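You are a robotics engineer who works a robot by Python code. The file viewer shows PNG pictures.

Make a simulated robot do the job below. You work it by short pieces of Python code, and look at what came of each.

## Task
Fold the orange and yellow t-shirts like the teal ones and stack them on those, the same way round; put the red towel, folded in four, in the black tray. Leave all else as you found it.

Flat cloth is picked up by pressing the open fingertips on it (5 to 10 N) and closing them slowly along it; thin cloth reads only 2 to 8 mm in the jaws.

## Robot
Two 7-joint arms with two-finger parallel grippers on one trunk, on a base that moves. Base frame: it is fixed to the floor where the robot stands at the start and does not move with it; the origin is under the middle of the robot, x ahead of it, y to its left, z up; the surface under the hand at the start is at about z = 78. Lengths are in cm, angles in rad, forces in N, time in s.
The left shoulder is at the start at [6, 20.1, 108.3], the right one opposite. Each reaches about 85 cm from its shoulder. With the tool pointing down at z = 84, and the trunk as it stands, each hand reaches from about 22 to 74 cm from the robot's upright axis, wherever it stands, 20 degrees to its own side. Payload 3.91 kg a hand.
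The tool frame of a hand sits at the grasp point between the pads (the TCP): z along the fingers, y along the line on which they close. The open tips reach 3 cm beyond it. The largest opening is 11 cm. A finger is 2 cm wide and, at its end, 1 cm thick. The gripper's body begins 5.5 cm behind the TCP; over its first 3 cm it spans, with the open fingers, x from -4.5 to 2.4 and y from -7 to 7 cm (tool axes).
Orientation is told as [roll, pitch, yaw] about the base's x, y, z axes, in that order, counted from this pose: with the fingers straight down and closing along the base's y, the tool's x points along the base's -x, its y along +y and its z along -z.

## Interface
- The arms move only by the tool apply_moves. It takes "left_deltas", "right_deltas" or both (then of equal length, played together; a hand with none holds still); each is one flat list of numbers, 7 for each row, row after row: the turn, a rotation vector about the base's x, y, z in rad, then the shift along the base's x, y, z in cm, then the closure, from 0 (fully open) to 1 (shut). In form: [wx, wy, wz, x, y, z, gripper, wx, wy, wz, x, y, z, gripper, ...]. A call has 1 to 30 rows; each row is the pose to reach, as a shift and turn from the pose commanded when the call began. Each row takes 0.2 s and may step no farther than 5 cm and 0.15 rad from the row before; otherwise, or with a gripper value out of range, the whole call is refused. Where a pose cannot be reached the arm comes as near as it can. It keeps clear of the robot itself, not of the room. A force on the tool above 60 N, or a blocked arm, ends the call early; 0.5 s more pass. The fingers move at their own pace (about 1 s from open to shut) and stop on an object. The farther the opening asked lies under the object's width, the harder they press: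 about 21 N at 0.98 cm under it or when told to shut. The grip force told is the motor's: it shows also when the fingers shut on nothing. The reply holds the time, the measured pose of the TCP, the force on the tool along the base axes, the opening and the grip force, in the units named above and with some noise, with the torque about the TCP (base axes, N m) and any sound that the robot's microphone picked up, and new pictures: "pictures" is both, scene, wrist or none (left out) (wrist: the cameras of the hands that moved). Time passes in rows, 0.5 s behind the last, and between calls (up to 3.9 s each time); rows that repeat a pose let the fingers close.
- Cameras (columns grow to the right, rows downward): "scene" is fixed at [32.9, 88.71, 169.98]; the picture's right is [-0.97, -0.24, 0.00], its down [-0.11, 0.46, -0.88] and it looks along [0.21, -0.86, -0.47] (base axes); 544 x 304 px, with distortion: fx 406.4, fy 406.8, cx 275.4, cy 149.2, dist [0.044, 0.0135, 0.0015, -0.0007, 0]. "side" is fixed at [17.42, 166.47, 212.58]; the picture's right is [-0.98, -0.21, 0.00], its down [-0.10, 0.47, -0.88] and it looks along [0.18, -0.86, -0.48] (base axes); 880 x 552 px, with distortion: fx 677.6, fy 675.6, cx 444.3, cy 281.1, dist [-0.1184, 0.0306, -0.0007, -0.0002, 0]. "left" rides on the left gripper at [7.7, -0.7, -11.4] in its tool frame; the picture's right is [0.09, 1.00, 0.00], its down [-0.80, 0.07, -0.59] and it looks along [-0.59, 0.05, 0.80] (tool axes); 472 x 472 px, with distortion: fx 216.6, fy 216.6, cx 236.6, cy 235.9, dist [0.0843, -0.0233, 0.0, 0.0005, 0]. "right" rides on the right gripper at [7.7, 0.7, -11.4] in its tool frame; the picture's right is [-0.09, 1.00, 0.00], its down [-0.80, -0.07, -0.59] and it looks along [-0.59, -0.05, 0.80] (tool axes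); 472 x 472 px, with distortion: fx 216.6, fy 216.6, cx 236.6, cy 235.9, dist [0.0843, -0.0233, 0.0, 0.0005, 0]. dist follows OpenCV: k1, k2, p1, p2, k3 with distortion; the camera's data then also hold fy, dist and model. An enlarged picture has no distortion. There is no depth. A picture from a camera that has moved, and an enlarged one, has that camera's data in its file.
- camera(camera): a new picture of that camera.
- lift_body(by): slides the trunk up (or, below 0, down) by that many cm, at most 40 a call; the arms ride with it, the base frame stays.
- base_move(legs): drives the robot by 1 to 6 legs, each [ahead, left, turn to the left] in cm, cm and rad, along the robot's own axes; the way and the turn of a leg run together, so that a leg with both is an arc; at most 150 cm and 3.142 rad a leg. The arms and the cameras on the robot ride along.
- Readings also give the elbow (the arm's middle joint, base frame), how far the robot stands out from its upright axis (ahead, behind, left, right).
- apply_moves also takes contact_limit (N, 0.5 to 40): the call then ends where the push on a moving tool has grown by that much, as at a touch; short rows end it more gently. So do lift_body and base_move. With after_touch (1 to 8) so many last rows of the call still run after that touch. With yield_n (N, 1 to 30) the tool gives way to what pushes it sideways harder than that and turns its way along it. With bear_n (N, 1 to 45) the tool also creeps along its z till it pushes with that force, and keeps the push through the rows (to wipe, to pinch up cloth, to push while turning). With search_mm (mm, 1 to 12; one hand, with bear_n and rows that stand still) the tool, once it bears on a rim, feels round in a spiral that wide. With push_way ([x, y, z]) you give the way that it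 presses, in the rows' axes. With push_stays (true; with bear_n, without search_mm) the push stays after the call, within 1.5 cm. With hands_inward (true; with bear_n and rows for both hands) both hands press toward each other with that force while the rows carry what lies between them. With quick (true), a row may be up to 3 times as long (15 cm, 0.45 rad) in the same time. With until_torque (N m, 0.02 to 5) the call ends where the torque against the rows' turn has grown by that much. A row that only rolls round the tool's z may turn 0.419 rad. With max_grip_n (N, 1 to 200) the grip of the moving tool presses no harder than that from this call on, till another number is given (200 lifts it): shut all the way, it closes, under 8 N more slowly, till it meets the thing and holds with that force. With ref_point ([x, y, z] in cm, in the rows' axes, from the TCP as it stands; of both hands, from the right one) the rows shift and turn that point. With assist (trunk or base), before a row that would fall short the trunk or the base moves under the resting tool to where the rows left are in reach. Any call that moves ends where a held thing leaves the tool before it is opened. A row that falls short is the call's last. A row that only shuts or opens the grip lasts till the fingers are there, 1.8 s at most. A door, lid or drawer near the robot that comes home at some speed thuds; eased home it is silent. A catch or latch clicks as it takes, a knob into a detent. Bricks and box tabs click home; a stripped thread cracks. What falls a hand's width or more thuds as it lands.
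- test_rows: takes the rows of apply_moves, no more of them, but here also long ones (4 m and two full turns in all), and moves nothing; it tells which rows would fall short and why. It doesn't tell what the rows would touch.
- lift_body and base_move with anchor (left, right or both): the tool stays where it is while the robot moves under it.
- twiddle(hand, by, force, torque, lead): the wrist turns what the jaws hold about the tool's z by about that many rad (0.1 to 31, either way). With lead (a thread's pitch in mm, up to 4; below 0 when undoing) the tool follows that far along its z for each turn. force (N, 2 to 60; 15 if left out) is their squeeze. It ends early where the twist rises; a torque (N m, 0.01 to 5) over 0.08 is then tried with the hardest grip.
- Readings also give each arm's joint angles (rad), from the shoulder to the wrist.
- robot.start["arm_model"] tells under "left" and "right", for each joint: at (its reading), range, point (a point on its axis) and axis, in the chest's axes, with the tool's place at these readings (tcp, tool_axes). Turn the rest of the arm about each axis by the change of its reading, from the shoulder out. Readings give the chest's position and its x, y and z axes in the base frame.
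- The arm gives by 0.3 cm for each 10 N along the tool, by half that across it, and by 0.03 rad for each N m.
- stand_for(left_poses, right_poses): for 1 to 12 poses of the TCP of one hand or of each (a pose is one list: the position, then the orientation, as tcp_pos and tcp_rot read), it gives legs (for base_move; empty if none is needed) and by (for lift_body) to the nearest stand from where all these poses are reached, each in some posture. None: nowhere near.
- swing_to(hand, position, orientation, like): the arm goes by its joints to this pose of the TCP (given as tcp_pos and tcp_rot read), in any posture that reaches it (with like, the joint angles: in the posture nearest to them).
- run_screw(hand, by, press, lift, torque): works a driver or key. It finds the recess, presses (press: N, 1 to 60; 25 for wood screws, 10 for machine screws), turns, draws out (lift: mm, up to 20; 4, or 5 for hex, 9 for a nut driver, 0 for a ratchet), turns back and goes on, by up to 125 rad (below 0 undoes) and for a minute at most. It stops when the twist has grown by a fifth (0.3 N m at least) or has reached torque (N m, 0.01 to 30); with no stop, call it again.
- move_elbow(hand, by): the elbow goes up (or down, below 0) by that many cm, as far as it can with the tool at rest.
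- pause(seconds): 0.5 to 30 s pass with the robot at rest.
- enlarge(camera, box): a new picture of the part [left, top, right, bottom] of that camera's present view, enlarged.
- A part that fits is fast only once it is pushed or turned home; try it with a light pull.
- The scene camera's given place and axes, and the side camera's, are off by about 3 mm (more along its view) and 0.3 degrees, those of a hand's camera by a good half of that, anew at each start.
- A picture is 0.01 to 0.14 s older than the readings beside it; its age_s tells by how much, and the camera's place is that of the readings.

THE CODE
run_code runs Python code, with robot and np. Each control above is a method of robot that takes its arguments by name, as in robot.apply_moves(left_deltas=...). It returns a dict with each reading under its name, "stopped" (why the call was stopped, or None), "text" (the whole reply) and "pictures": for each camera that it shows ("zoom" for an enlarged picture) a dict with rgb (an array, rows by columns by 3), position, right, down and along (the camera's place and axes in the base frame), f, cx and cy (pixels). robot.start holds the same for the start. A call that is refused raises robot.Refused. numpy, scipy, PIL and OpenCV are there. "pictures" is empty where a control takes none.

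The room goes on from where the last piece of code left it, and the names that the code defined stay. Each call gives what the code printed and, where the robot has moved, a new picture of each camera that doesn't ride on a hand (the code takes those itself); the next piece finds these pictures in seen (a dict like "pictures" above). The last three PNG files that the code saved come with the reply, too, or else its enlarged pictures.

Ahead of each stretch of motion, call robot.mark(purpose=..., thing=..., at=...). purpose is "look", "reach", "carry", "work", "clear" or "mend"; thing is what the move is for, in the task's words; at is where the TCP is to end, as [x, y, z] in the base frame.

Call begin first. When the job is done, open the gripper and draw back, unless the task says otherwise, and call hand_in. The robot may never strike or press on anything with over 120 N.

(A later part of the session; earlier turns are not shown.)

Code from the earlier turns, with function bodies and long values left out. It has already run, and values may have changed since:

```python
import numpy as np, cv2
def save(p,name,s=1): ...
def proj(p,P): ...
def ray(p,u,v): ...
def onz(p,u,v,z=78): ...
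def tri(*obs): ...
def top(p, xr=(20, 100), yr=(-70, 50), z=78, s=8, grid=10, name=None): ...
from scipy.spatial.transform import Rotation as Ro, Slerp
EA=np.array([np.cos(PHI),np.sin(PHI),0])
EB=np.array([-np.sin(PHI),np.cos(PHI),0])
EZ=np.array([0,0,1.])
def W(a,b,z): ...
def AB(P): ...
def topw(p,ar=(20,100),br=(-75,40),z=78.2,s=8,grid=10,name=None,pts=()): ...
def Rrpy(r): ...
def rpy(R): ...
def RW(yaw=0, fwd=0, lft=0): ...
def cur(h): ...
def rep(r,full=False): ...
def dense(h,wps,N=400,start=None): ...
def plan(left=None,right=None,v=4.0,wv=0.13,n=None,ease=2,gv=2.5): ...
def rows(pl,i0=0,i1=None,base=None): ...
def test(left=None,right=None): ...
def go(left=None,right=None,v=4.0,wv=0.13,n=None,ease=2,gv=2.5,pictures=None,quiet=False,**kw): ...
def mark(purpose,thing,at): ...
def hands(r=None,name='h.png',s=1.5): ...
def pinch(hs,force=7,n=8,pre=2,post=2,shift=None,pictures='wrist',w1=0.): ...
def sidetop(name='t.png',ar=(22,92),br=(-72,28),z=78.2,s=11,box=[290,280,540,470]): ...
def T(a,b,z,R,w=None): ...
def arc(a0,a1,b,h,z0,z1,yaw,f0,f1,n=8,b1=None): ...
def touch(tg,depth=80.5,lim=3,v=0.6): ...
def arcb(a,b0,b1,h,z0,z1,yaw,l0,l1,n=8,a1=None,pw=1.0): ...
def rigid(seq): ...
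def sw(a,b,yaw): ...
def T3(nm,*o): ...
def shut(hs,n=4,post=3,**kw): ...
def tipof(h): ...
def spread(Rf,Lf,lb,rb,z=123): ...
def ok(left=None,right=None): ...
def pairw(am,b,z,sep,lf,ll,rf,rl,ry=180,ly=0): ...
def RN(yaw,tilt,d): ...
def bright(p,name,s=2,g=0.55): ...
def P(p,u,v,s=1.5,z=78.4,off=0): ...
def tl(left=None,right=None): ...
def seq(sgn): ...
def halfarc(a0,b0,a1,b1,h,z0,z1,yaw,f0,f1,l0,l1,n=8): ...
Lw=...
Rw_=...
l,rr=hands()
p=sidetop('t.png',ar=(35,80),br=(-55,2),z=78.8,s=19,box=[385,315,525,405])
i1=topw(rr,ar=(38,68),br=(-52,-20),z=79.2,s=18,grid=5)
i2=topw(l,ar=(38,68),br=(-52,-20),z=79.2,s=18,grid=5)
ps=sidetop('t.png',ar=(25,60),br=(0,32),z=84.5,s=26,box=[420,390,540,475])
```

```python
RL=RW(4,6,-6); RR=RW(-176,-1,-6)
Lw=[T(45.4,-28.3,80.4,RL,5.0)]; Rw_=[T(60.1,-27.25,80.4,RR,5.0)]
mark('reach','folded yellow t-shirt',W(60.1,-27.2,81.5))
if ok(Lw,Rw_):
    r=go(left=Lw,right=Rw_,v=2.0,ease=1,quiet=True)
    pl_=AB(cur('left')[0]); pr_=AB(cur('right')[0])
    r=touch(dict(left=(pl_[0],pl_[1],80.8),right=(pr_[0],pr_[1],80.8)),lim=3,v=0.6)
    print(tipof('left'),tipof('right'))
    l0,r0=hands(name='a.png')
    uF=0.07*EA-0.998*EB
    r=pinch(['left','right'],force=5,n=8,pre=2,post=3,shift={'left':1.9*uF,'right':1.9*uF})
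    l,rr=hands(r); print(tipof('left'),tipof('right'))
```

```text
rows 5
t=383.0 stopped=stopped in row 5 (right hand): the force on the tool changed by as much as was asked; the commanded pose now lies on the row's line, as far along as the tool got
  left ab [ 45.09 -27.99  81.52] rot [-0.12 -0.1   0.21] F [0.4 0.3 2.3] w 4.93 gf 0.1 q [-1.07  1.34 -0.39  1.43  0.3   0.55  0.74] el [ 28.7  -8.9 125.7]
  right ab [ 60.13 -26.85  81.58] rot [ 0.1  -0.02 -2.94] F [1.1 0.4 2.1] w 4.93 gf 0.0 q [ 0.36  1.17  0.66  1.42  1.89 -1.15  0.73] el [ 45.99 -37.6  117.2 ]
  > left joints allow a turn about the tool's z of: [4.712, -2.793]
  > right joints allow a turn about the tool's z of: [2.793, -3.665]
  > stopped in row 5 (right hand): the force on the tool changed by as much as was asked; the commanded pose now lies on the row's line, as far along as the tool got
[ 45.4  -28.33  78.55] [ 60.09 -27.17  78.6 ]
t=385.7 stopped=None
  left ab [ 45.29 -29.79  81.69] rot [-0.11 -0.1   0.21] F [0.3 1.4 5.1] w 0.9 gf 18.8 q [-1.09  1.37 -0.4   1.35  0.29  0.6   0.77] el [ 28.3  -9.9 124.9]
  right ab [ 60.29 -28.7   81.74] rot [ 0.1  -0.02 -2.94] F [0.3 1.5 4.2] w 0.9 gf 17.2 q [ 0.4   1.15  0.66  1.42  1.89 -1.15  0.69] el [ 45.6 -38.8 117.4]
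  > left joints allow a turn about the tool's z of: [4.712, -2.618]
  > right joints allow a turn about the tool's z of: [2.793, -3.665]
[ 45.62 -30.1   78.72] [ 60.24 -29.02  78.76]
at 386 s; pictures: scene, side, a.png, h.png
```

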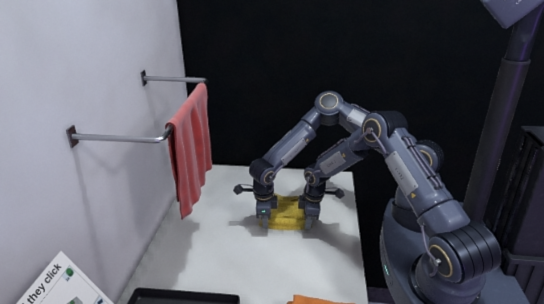

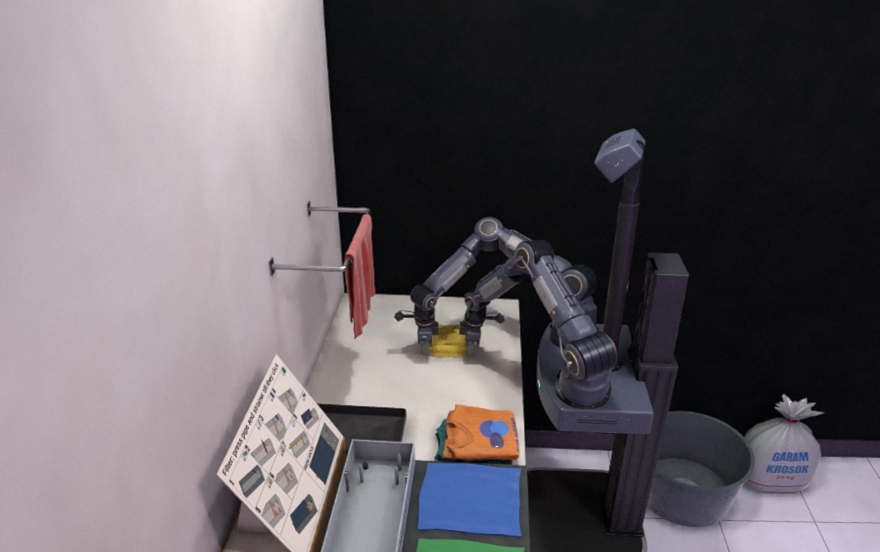

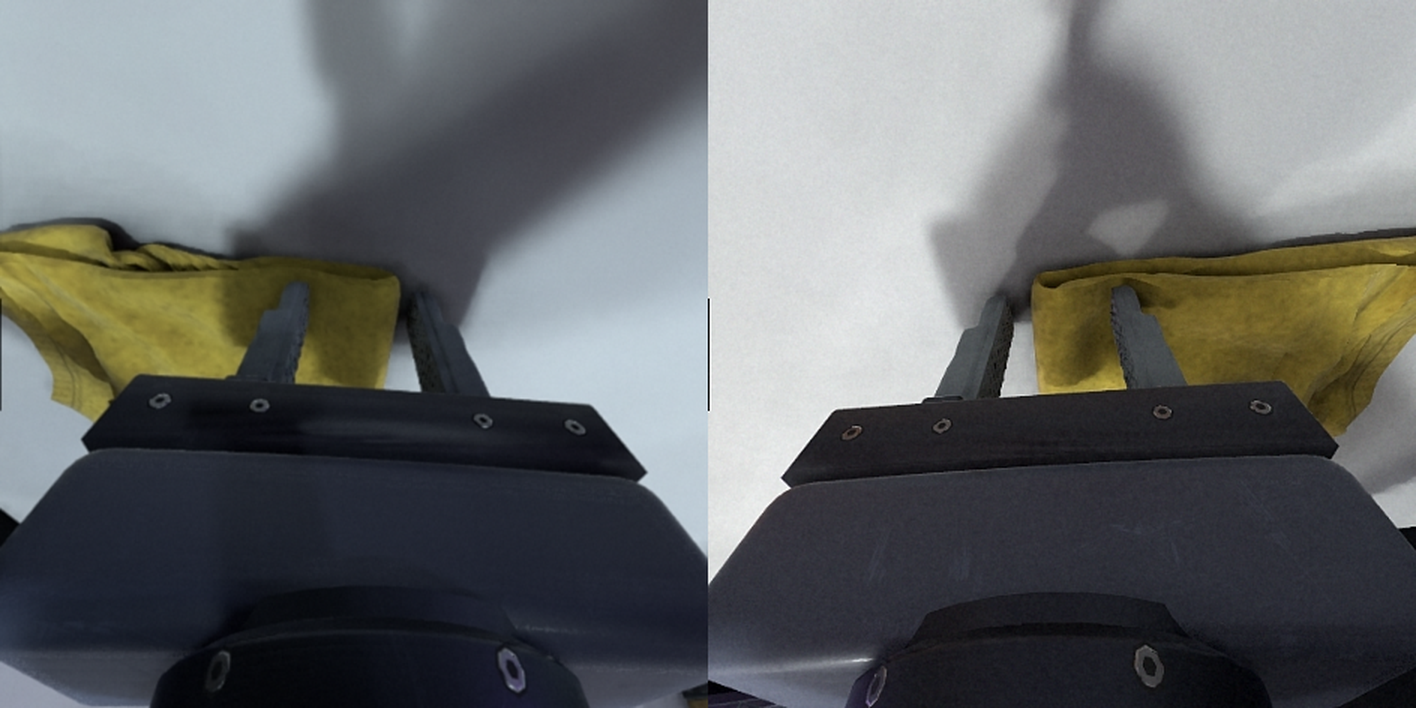

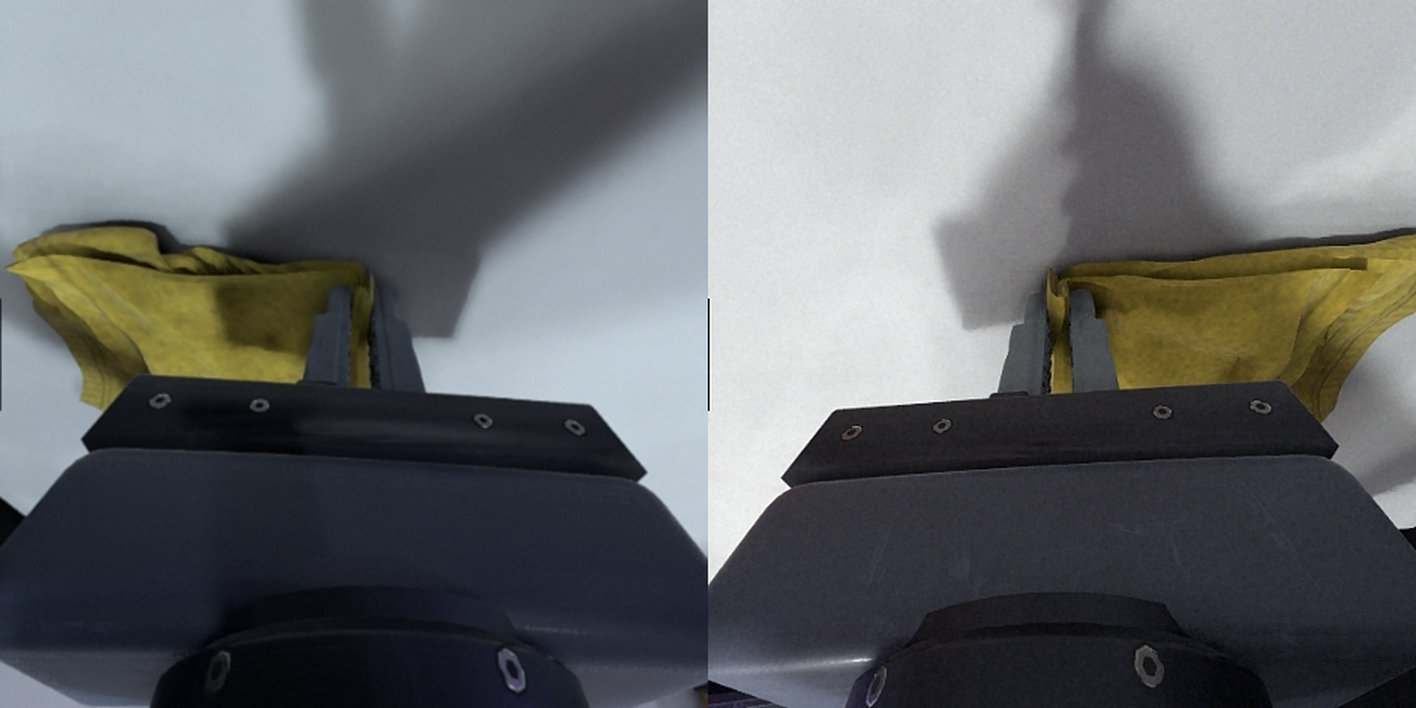

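```python
Lw,Rw_=rigid([(52.9,-30,87,0),(53.1,-32.3,94.5,0),(53.2,-32.5,102,0),(53,-26,107.5,-10),(53,-12,110,-34),(53,3,110.5,-62),(53,13,110.3,-82),(53,17.5,109.8,-89)])
mark('carry','folded yellow t-shirt',Rw_[-1][0])
if ok(Lw,Rw_):
    r=go(left=Lw,right=Rw_,v=2.8,wv=0.09,ease=3)
l,rr=hands(); print(tipof('left'),tipof('right'))
zs=robot.enlarge(camera='side',box=[380,300,560,480])['pictures']['zoom']; save(zs,'b.png',1.5)
```

```text
rows 33
t=394.2 stopped=None
  left ab [ 52.35  24.87 109.62] rot [-0.12 -0.1  -1.34] F [ 0.1 -0.2 -0.3] w 0.78 gf 15.9 q [-0.16  0.41 -0.47  1.38 -0.08  1.43 -1.72] el [ 21.9  23.5 138.4]
  right ab [ 53.7    9.87 109.52] rot [ 0.1  -0.03  1.79] F [ 0.6  0.2 -0.7] w 0.78 gf 14.3 q [-0.6   1.21  0.63  0.61  2.45 -1.75  2.45] el [ 39.4 -10.6 125.8]
  > left joints allow a turn about the tool's z of: [1.396, -5.411]
  > right joints allow a turn about the tool's z of: [0.524, -5.411]
[ 52.04  24.55 106.65] [ 53.38   9.92 106.54]
at 395 s; pictures: scene, side, h.png, b.png
```

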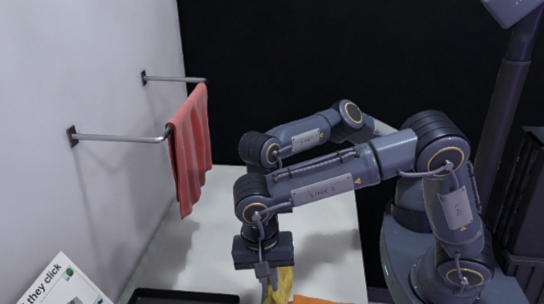

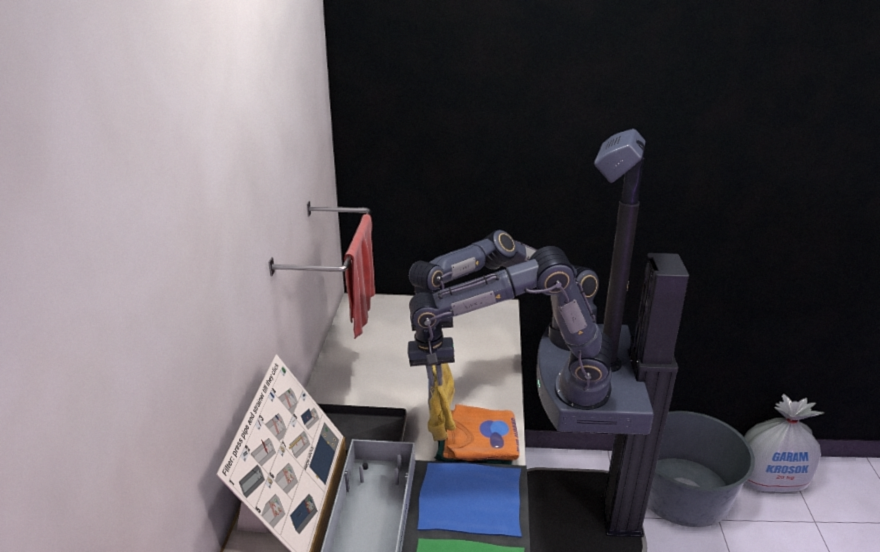

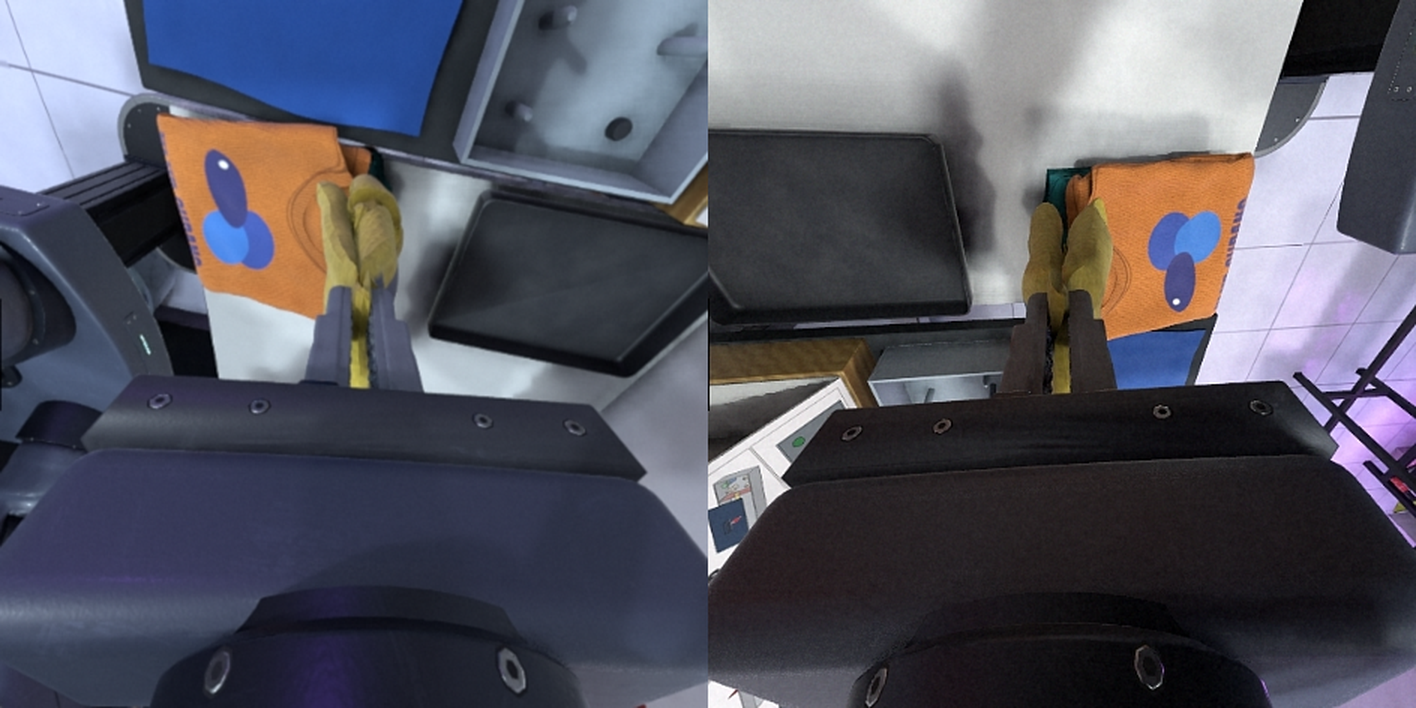

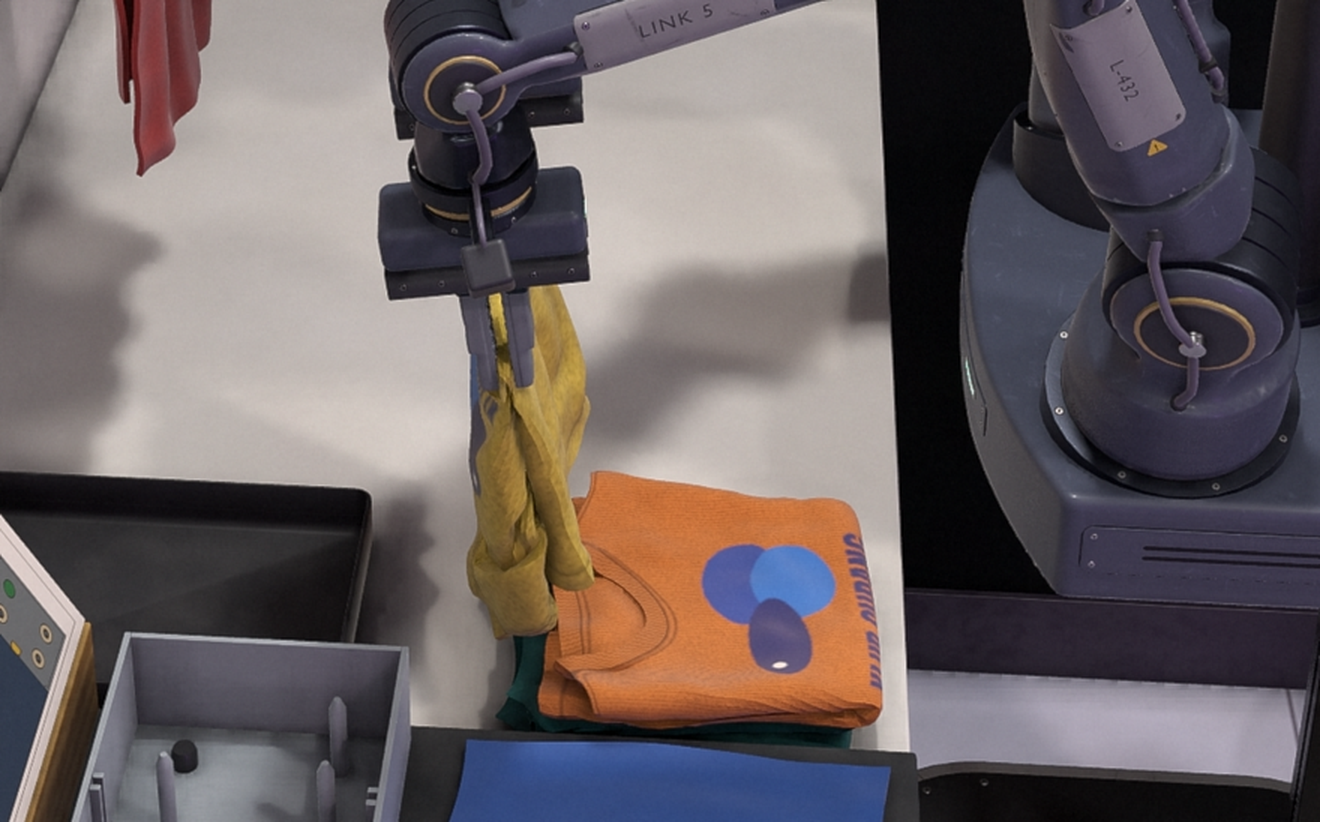

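```python
T3('hem L',(zs,592/1.5,580/1.5),(l,322/1.5,181/1.5))
T3('sh L',(zs,553/1.5,626/1.5),(l,357/1.5,177/1.5))
T3('hem R',(zs,590/1.5,408/1.5),(rr,(1100-708)/1.5,199/1.5))
for nm,(u,v),bs in (('neckL',(500,637),(21,22,23)),):
    d=ray(zs,u/1.5,v/1.5); o=zs['position']
    for b in bs:
        t=(b-AB(o)[1])/(d@EB); print(nm,AB(o+d*t))
zl=robot.enlarge(camera='left',box=[180,80,300,200])['pictures']['zoom']; zr=robot.enlarge(camera='right',box=[180,90,300,210])['pictures']['zoom']
save(np.hstack([zl['rgb'],zr['rgb']]),'a.png',1.5)
zs3=robot.enlarge(camera='side',box=[415,370,475,450])['pictures']['zoom']; save(zs3,'b.png',1.5)
```

```text
hem L [47.38 25.87 93.01] [0.12 0.12]
sh L [49.67 25.71 89.21] [0.12 0.12]
hem R [48.63  8.42 91.94] [0.17 0.17]
neckL [53.16 21.   83.89]
neckL [53.06 22.   84.8 ]
neckL [52.97 23.   85.71]
at 395 s; pictures: a.png, b.png
```

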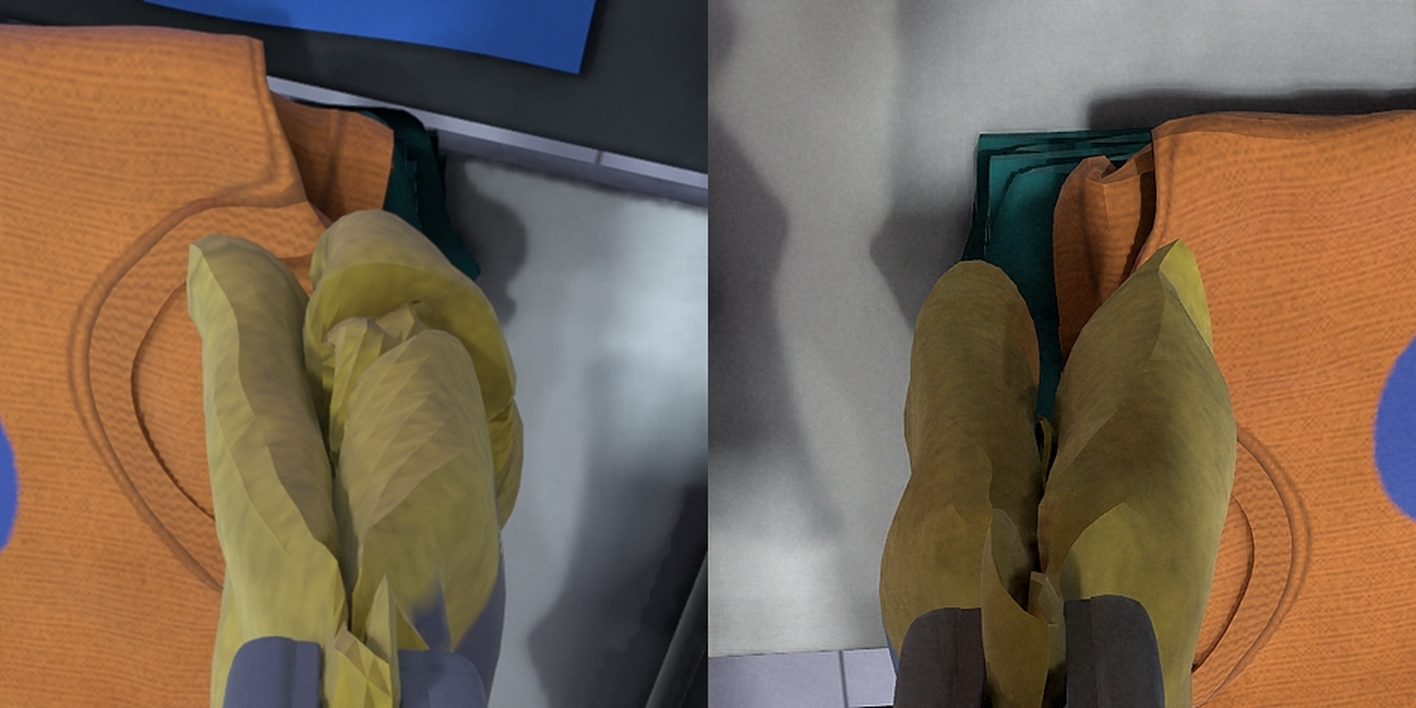

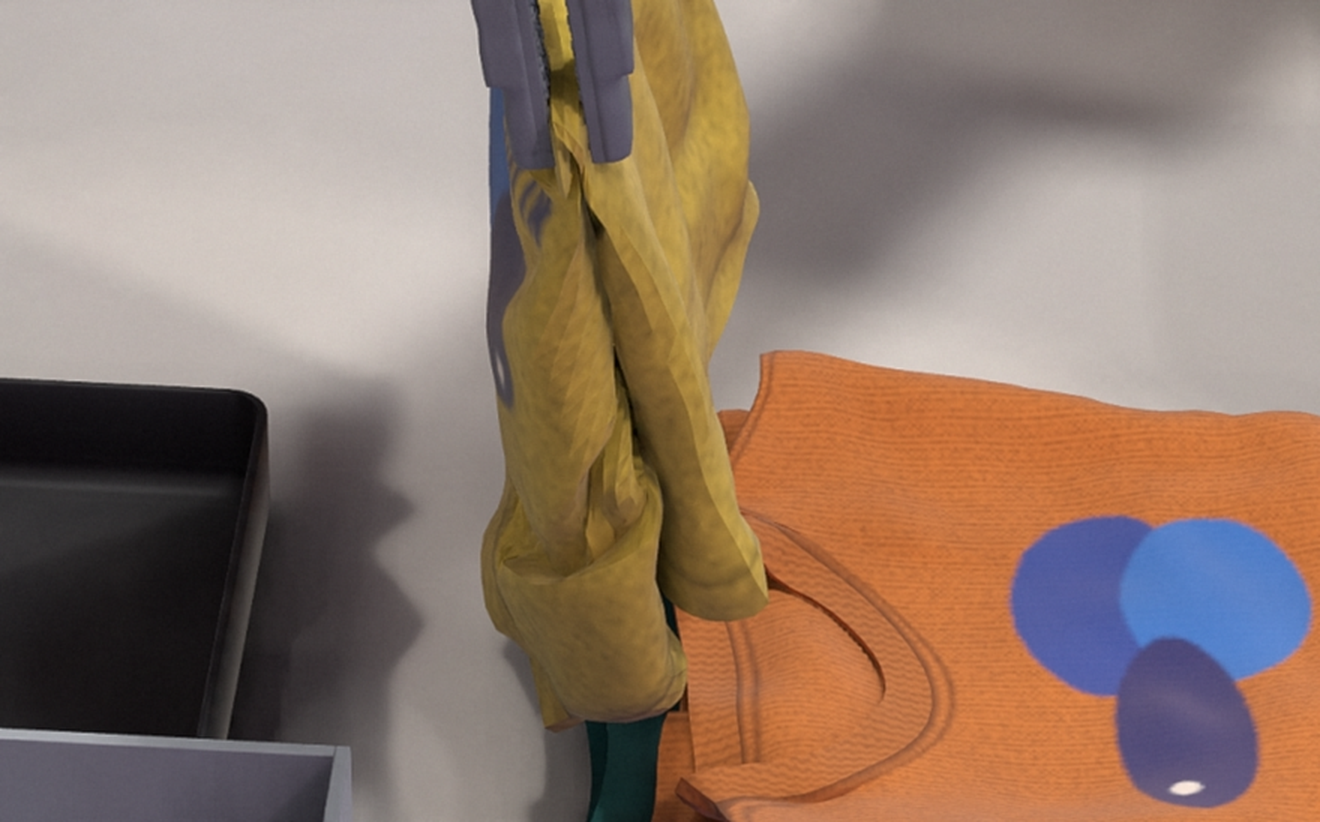

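```python
Lw,Rw_=rigid([(53.2,17.6,107.5,0,15),(53.3,17.7,104.2,0,32)])
mark('carry','folded yellow t-shirt',Rw_[-1][0])
if ok(Lw,Rw_):
    r=go(left=Lw,right=Rw_,v=1.6,wv=0.09,ease=2)
l,rr=hands(); print(tipof('left'),tipof('right'))
zs3=robot.enlarge(camera='side',box=[405,365,525,470])['pictures']['zoom']; save(zs3,'b.png',1.5)
```

```text
rows 9
t=396.9 stopped=None
  left ab [ 52.68  25.23 103.82] rot [ 0.45 -0.13 -1.41] F [ 0.1 -1.1 -0.1] w 0.77 gf 15.6 q [-0.06  0.2  -0.41  1.89  0.05  0.57 -1.96] el [ 14.9  25.  139.8]
  right ab [ 53.84  10.24 104.57] rot [-0.45  0.02  1.79] F [ 0.3 -0.1 -0.2] w 0.77 gf 14.3 q [-0.64  1.01  0.45  1.25  2.08 -1.17  2.86] el [ 36.6 -13.7 131.3]
  > left joints allow a turn about the tool's z of: [1.222, -5.76]
  > right joints allow a turn about the tool's z of: [0.175, -5.934]
[ 54.    24.9  101.14] [ 55.15  10.28 101.87]
at 398 s; pictures: scene, side, h.png, b.png
```

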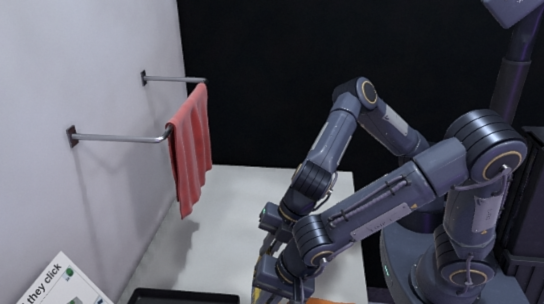

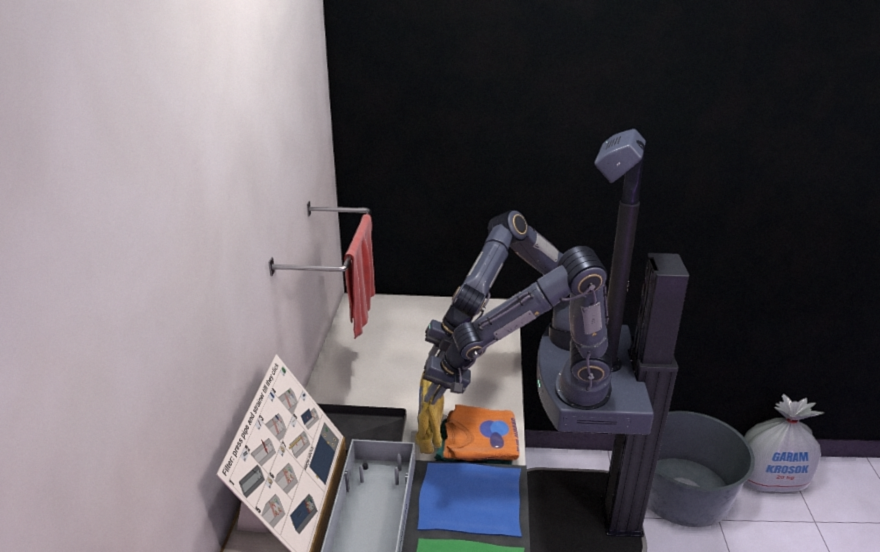

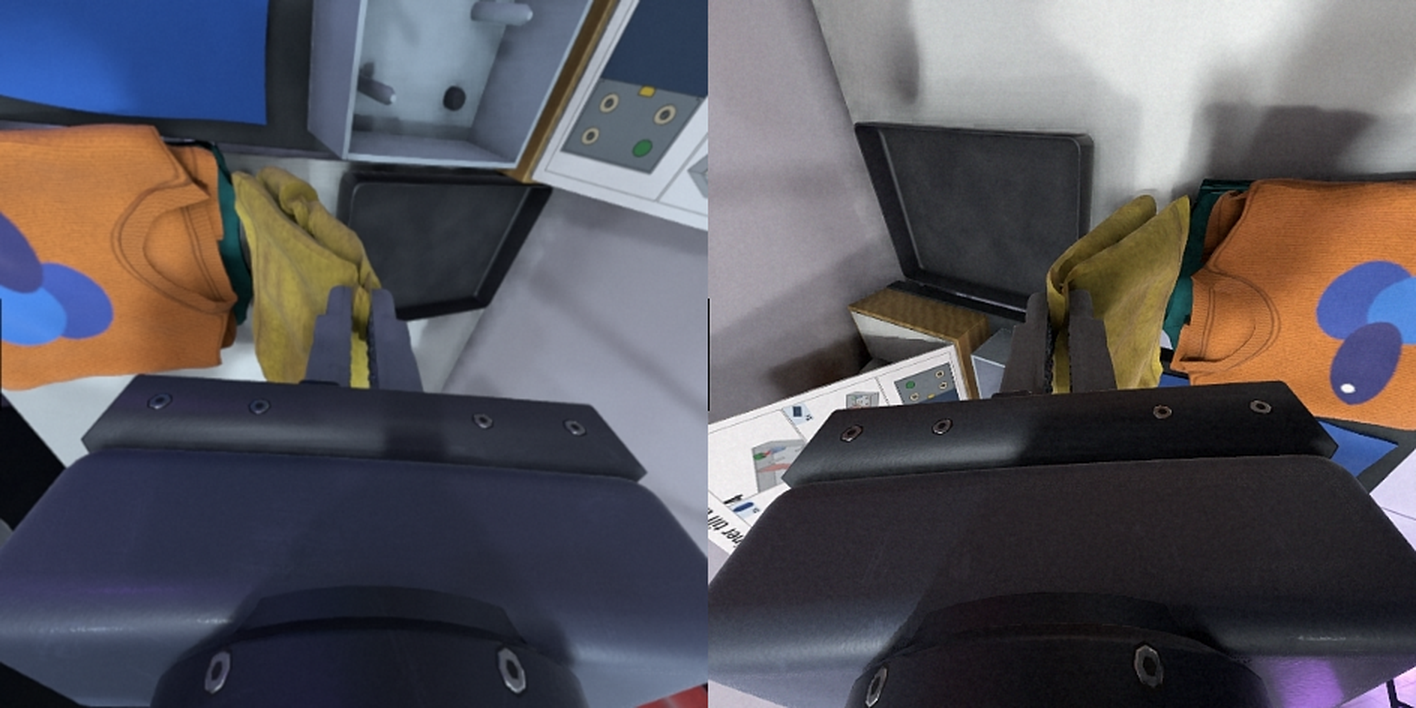

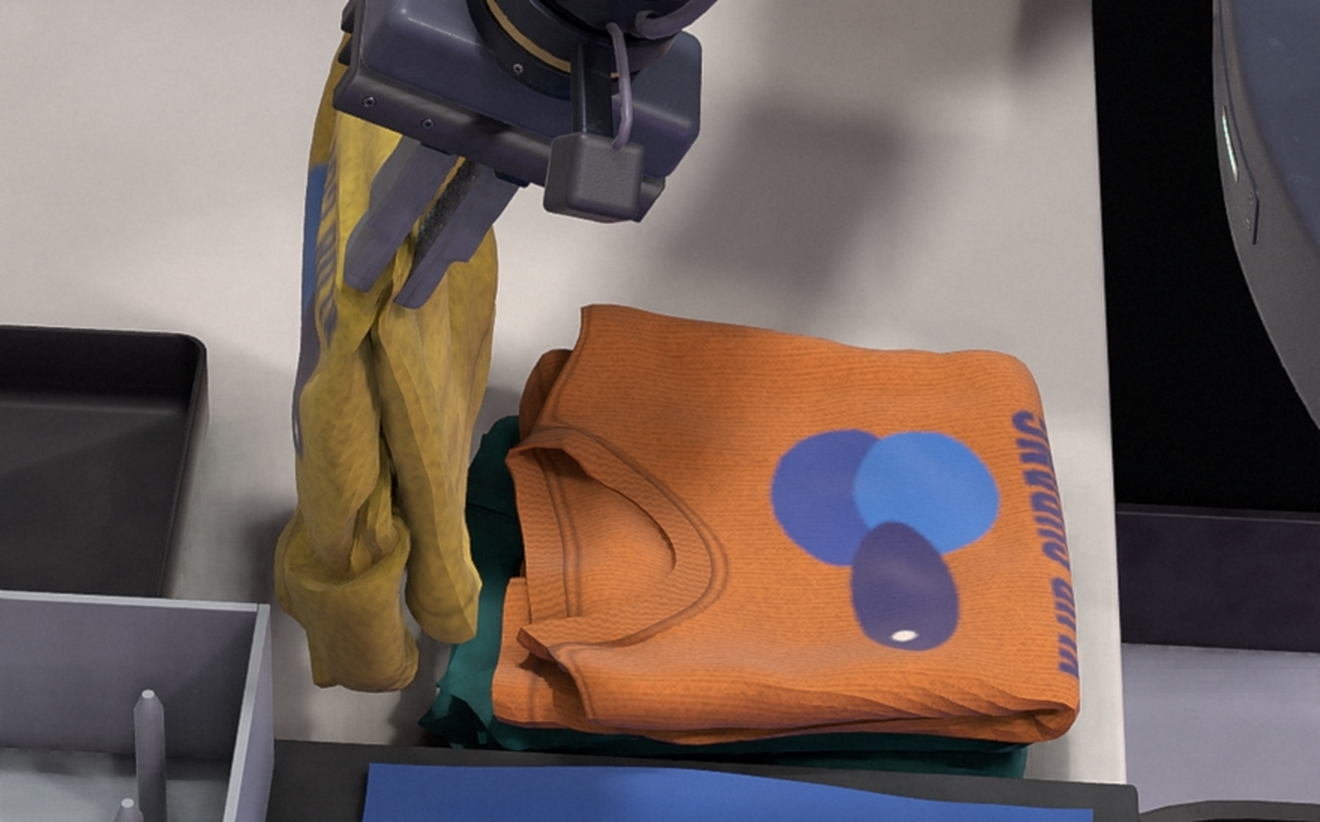

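```python
def rigt(seq):
    # like rigid, but mid point given at the fingertips
    pl,Rl_,_=cur('left'); pr,Rr_,_=cur('right'); tl_=pl+3*Rl_[:,2]; tr_=pr+3*Rr_[:,2]; m=(tl_+tr_)/2; Lw=[];Rw=[]
    for s in seq:
        Q=Ro.from_rotvec(-(np.cos(np.radians(5))*EB-np.sin(np.radians(5))*EA)*np.radians(s[4] if len(s)>4 else 0)).as_matrix()@Ro.from_rotvec(EZ*np.radians(s[3])).as_matrix(); M=W(*s[:3])
        dl=tl_-m; dr=tr_-m; dl[2]=0; dr[2]=0
        Lw.append((M+Q@dl-3*(Q@Rl_)[:,2],Q@Rl_,None)); Rw.append((M+Q@dr-3*(Q@Rr_)[:,2],Q@Rr_,None))
    return Lw,Rw
path=[(54.3,17.6,99.0,0,0),(52,17.5,98.1,0,-1),(48.5,17.2,97.7,0,-3),(44.5,16.9,96.4,0,-5),(41,16.6,94.2,0,-6),(38,16.4,91.3,0,-6),(36,16.2,88.6,0,-6),(35.2,16.1,86.6,0,-6)]
Lw,Rw_=rigt(path)
print(ok(Lw,Rw_))
```

```text
True
at 398 s; pictures: scene, side
```

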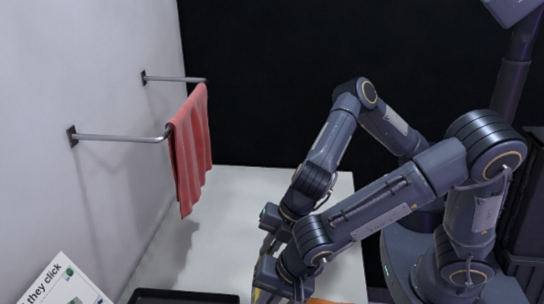

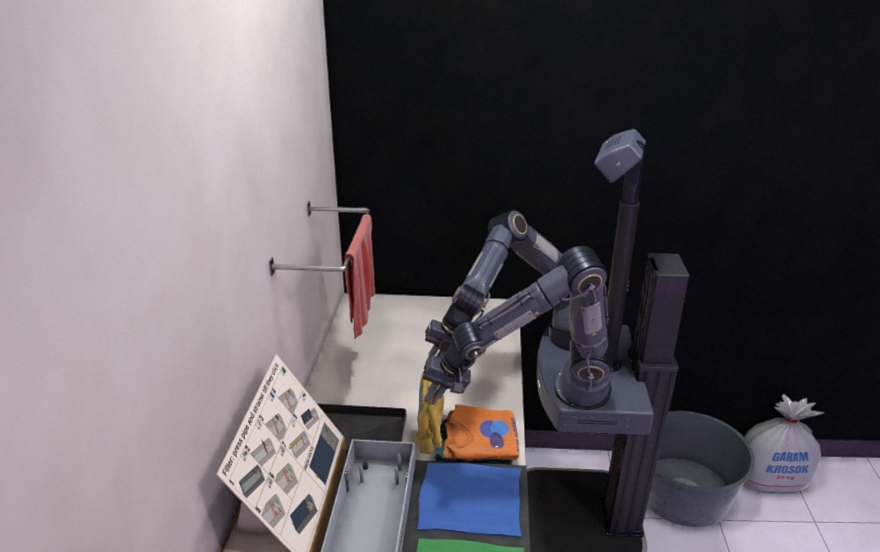

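```python
LwA,RwA=Lw,Rw_
mark('carry','folded yellow t-shirt',RwA[-1][0])
r=go(left=LwA[:4],right=RwA[:4],v=1.6,wv=0.09,ease=1)
l,rr=hands(); print(tipof('left'),tipof('right'))
zs3=robot.enlarge(camera='side',box=[405,365,525,470])['pictures']['zoom']; save(zs3,'b.png',1.5)
```

```text
rows 10
t=400.1 stopped=None
  left ab [42.81 24.59 99.25] rot [ 0.36 -0.14 -1.4 ] F [ 0.3 -0.6  0. ] w 0.77 gf 15.1 q [-0.01  0.05 -0.45  2.19 -0.04  0.48 -1.97] el [ 10.1  24.9 140.2]
  right ab [44.04  9.56 99.21] rot [-0.37  0.03  1.79] F [0.3 0.  0.1] w 0.77 gf 14.6 q [-0.86  0.92  0.21  1.55  2.29 -0.96  3.01] el [ 31.1 -12.3 134.6]
  > left joints allow a turn about the tool's z of: [1.047, -5.934]
  > right joints allow a turn about the tool's z of: [0.349, -6.109]
[43.88 24.24 96.47] [45.11  9.58 96.41]
at 401 s; pictures: scene, side, h.png, b.png
```

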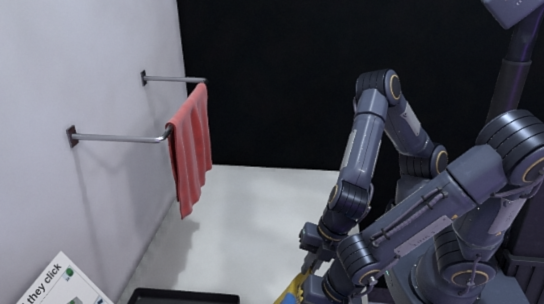

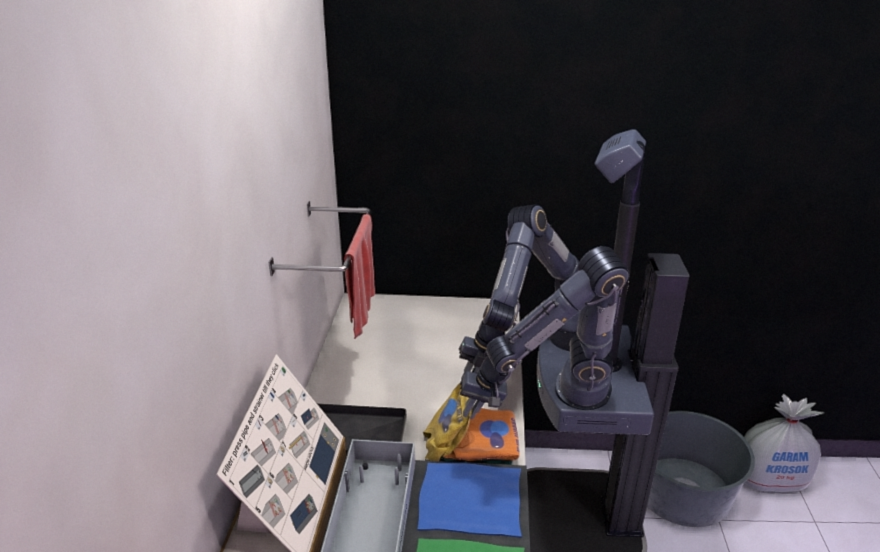

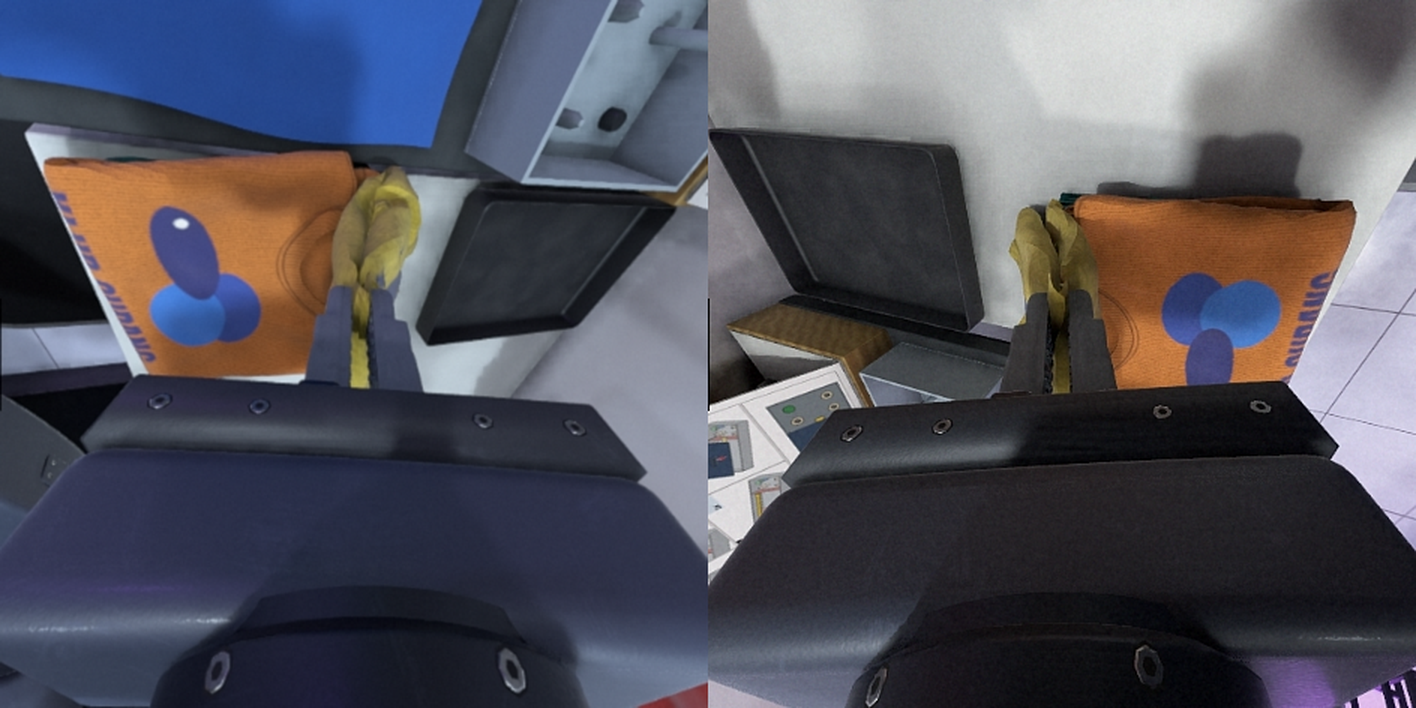

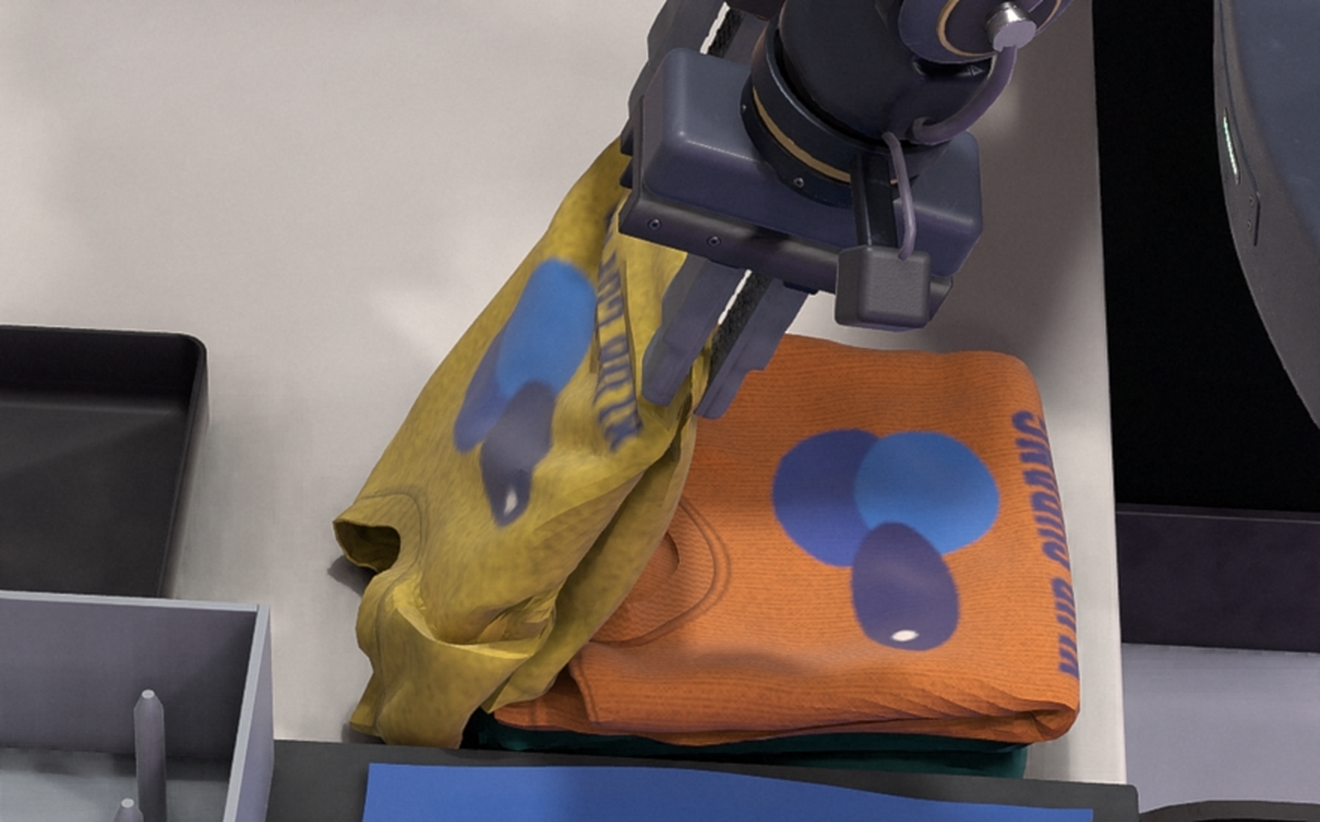

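```python
if ok(LwA[4:],RwA[4:]):
    r=go(left=LwA[4:],right=RwA[4:],v=1.6,wv=0.09,ease=1)
l,rr=hands(); print(tipof('left'),tipof('right'))
zs3=robot.enlarge(camera='side',box=[415,375,535,480])['pictures']['zoom']; save(zs3,'b.png',1.5)
```

```text
rows 10
t=408.2 stopped=None
  left ab [33.56 23.68 89.38] rot [ 0.35 -0.14 -1.4 ] F [ 0.4 -0.5  0.1] w 0.77 gf 16.1 q [ 0.94  0.21  0.23  2.5   0.73  0.03 -3.03] el [ 11.7  30.2 137.8]
  right ab [34.7   8.71 89.36] rot [-0.35  0.02  1.79] F [-0.3 -0.2  0.2] w 0.77 gf 14.3 q [-1.36  1.06 -0.28  1.81  2.71 -0.51  3.01] el [ 18.6  -4.6 134. ]
  > left joints allow a turn about the tool's z of: [2.094, -6.283]
  > right joints allow a turn about the tool's z of: [0.0, -6.283]
[34.59 23.33 86.58] [35.72  8.73 86.54]
at 409 s; pictures: scene, side, h.png, b.png
```

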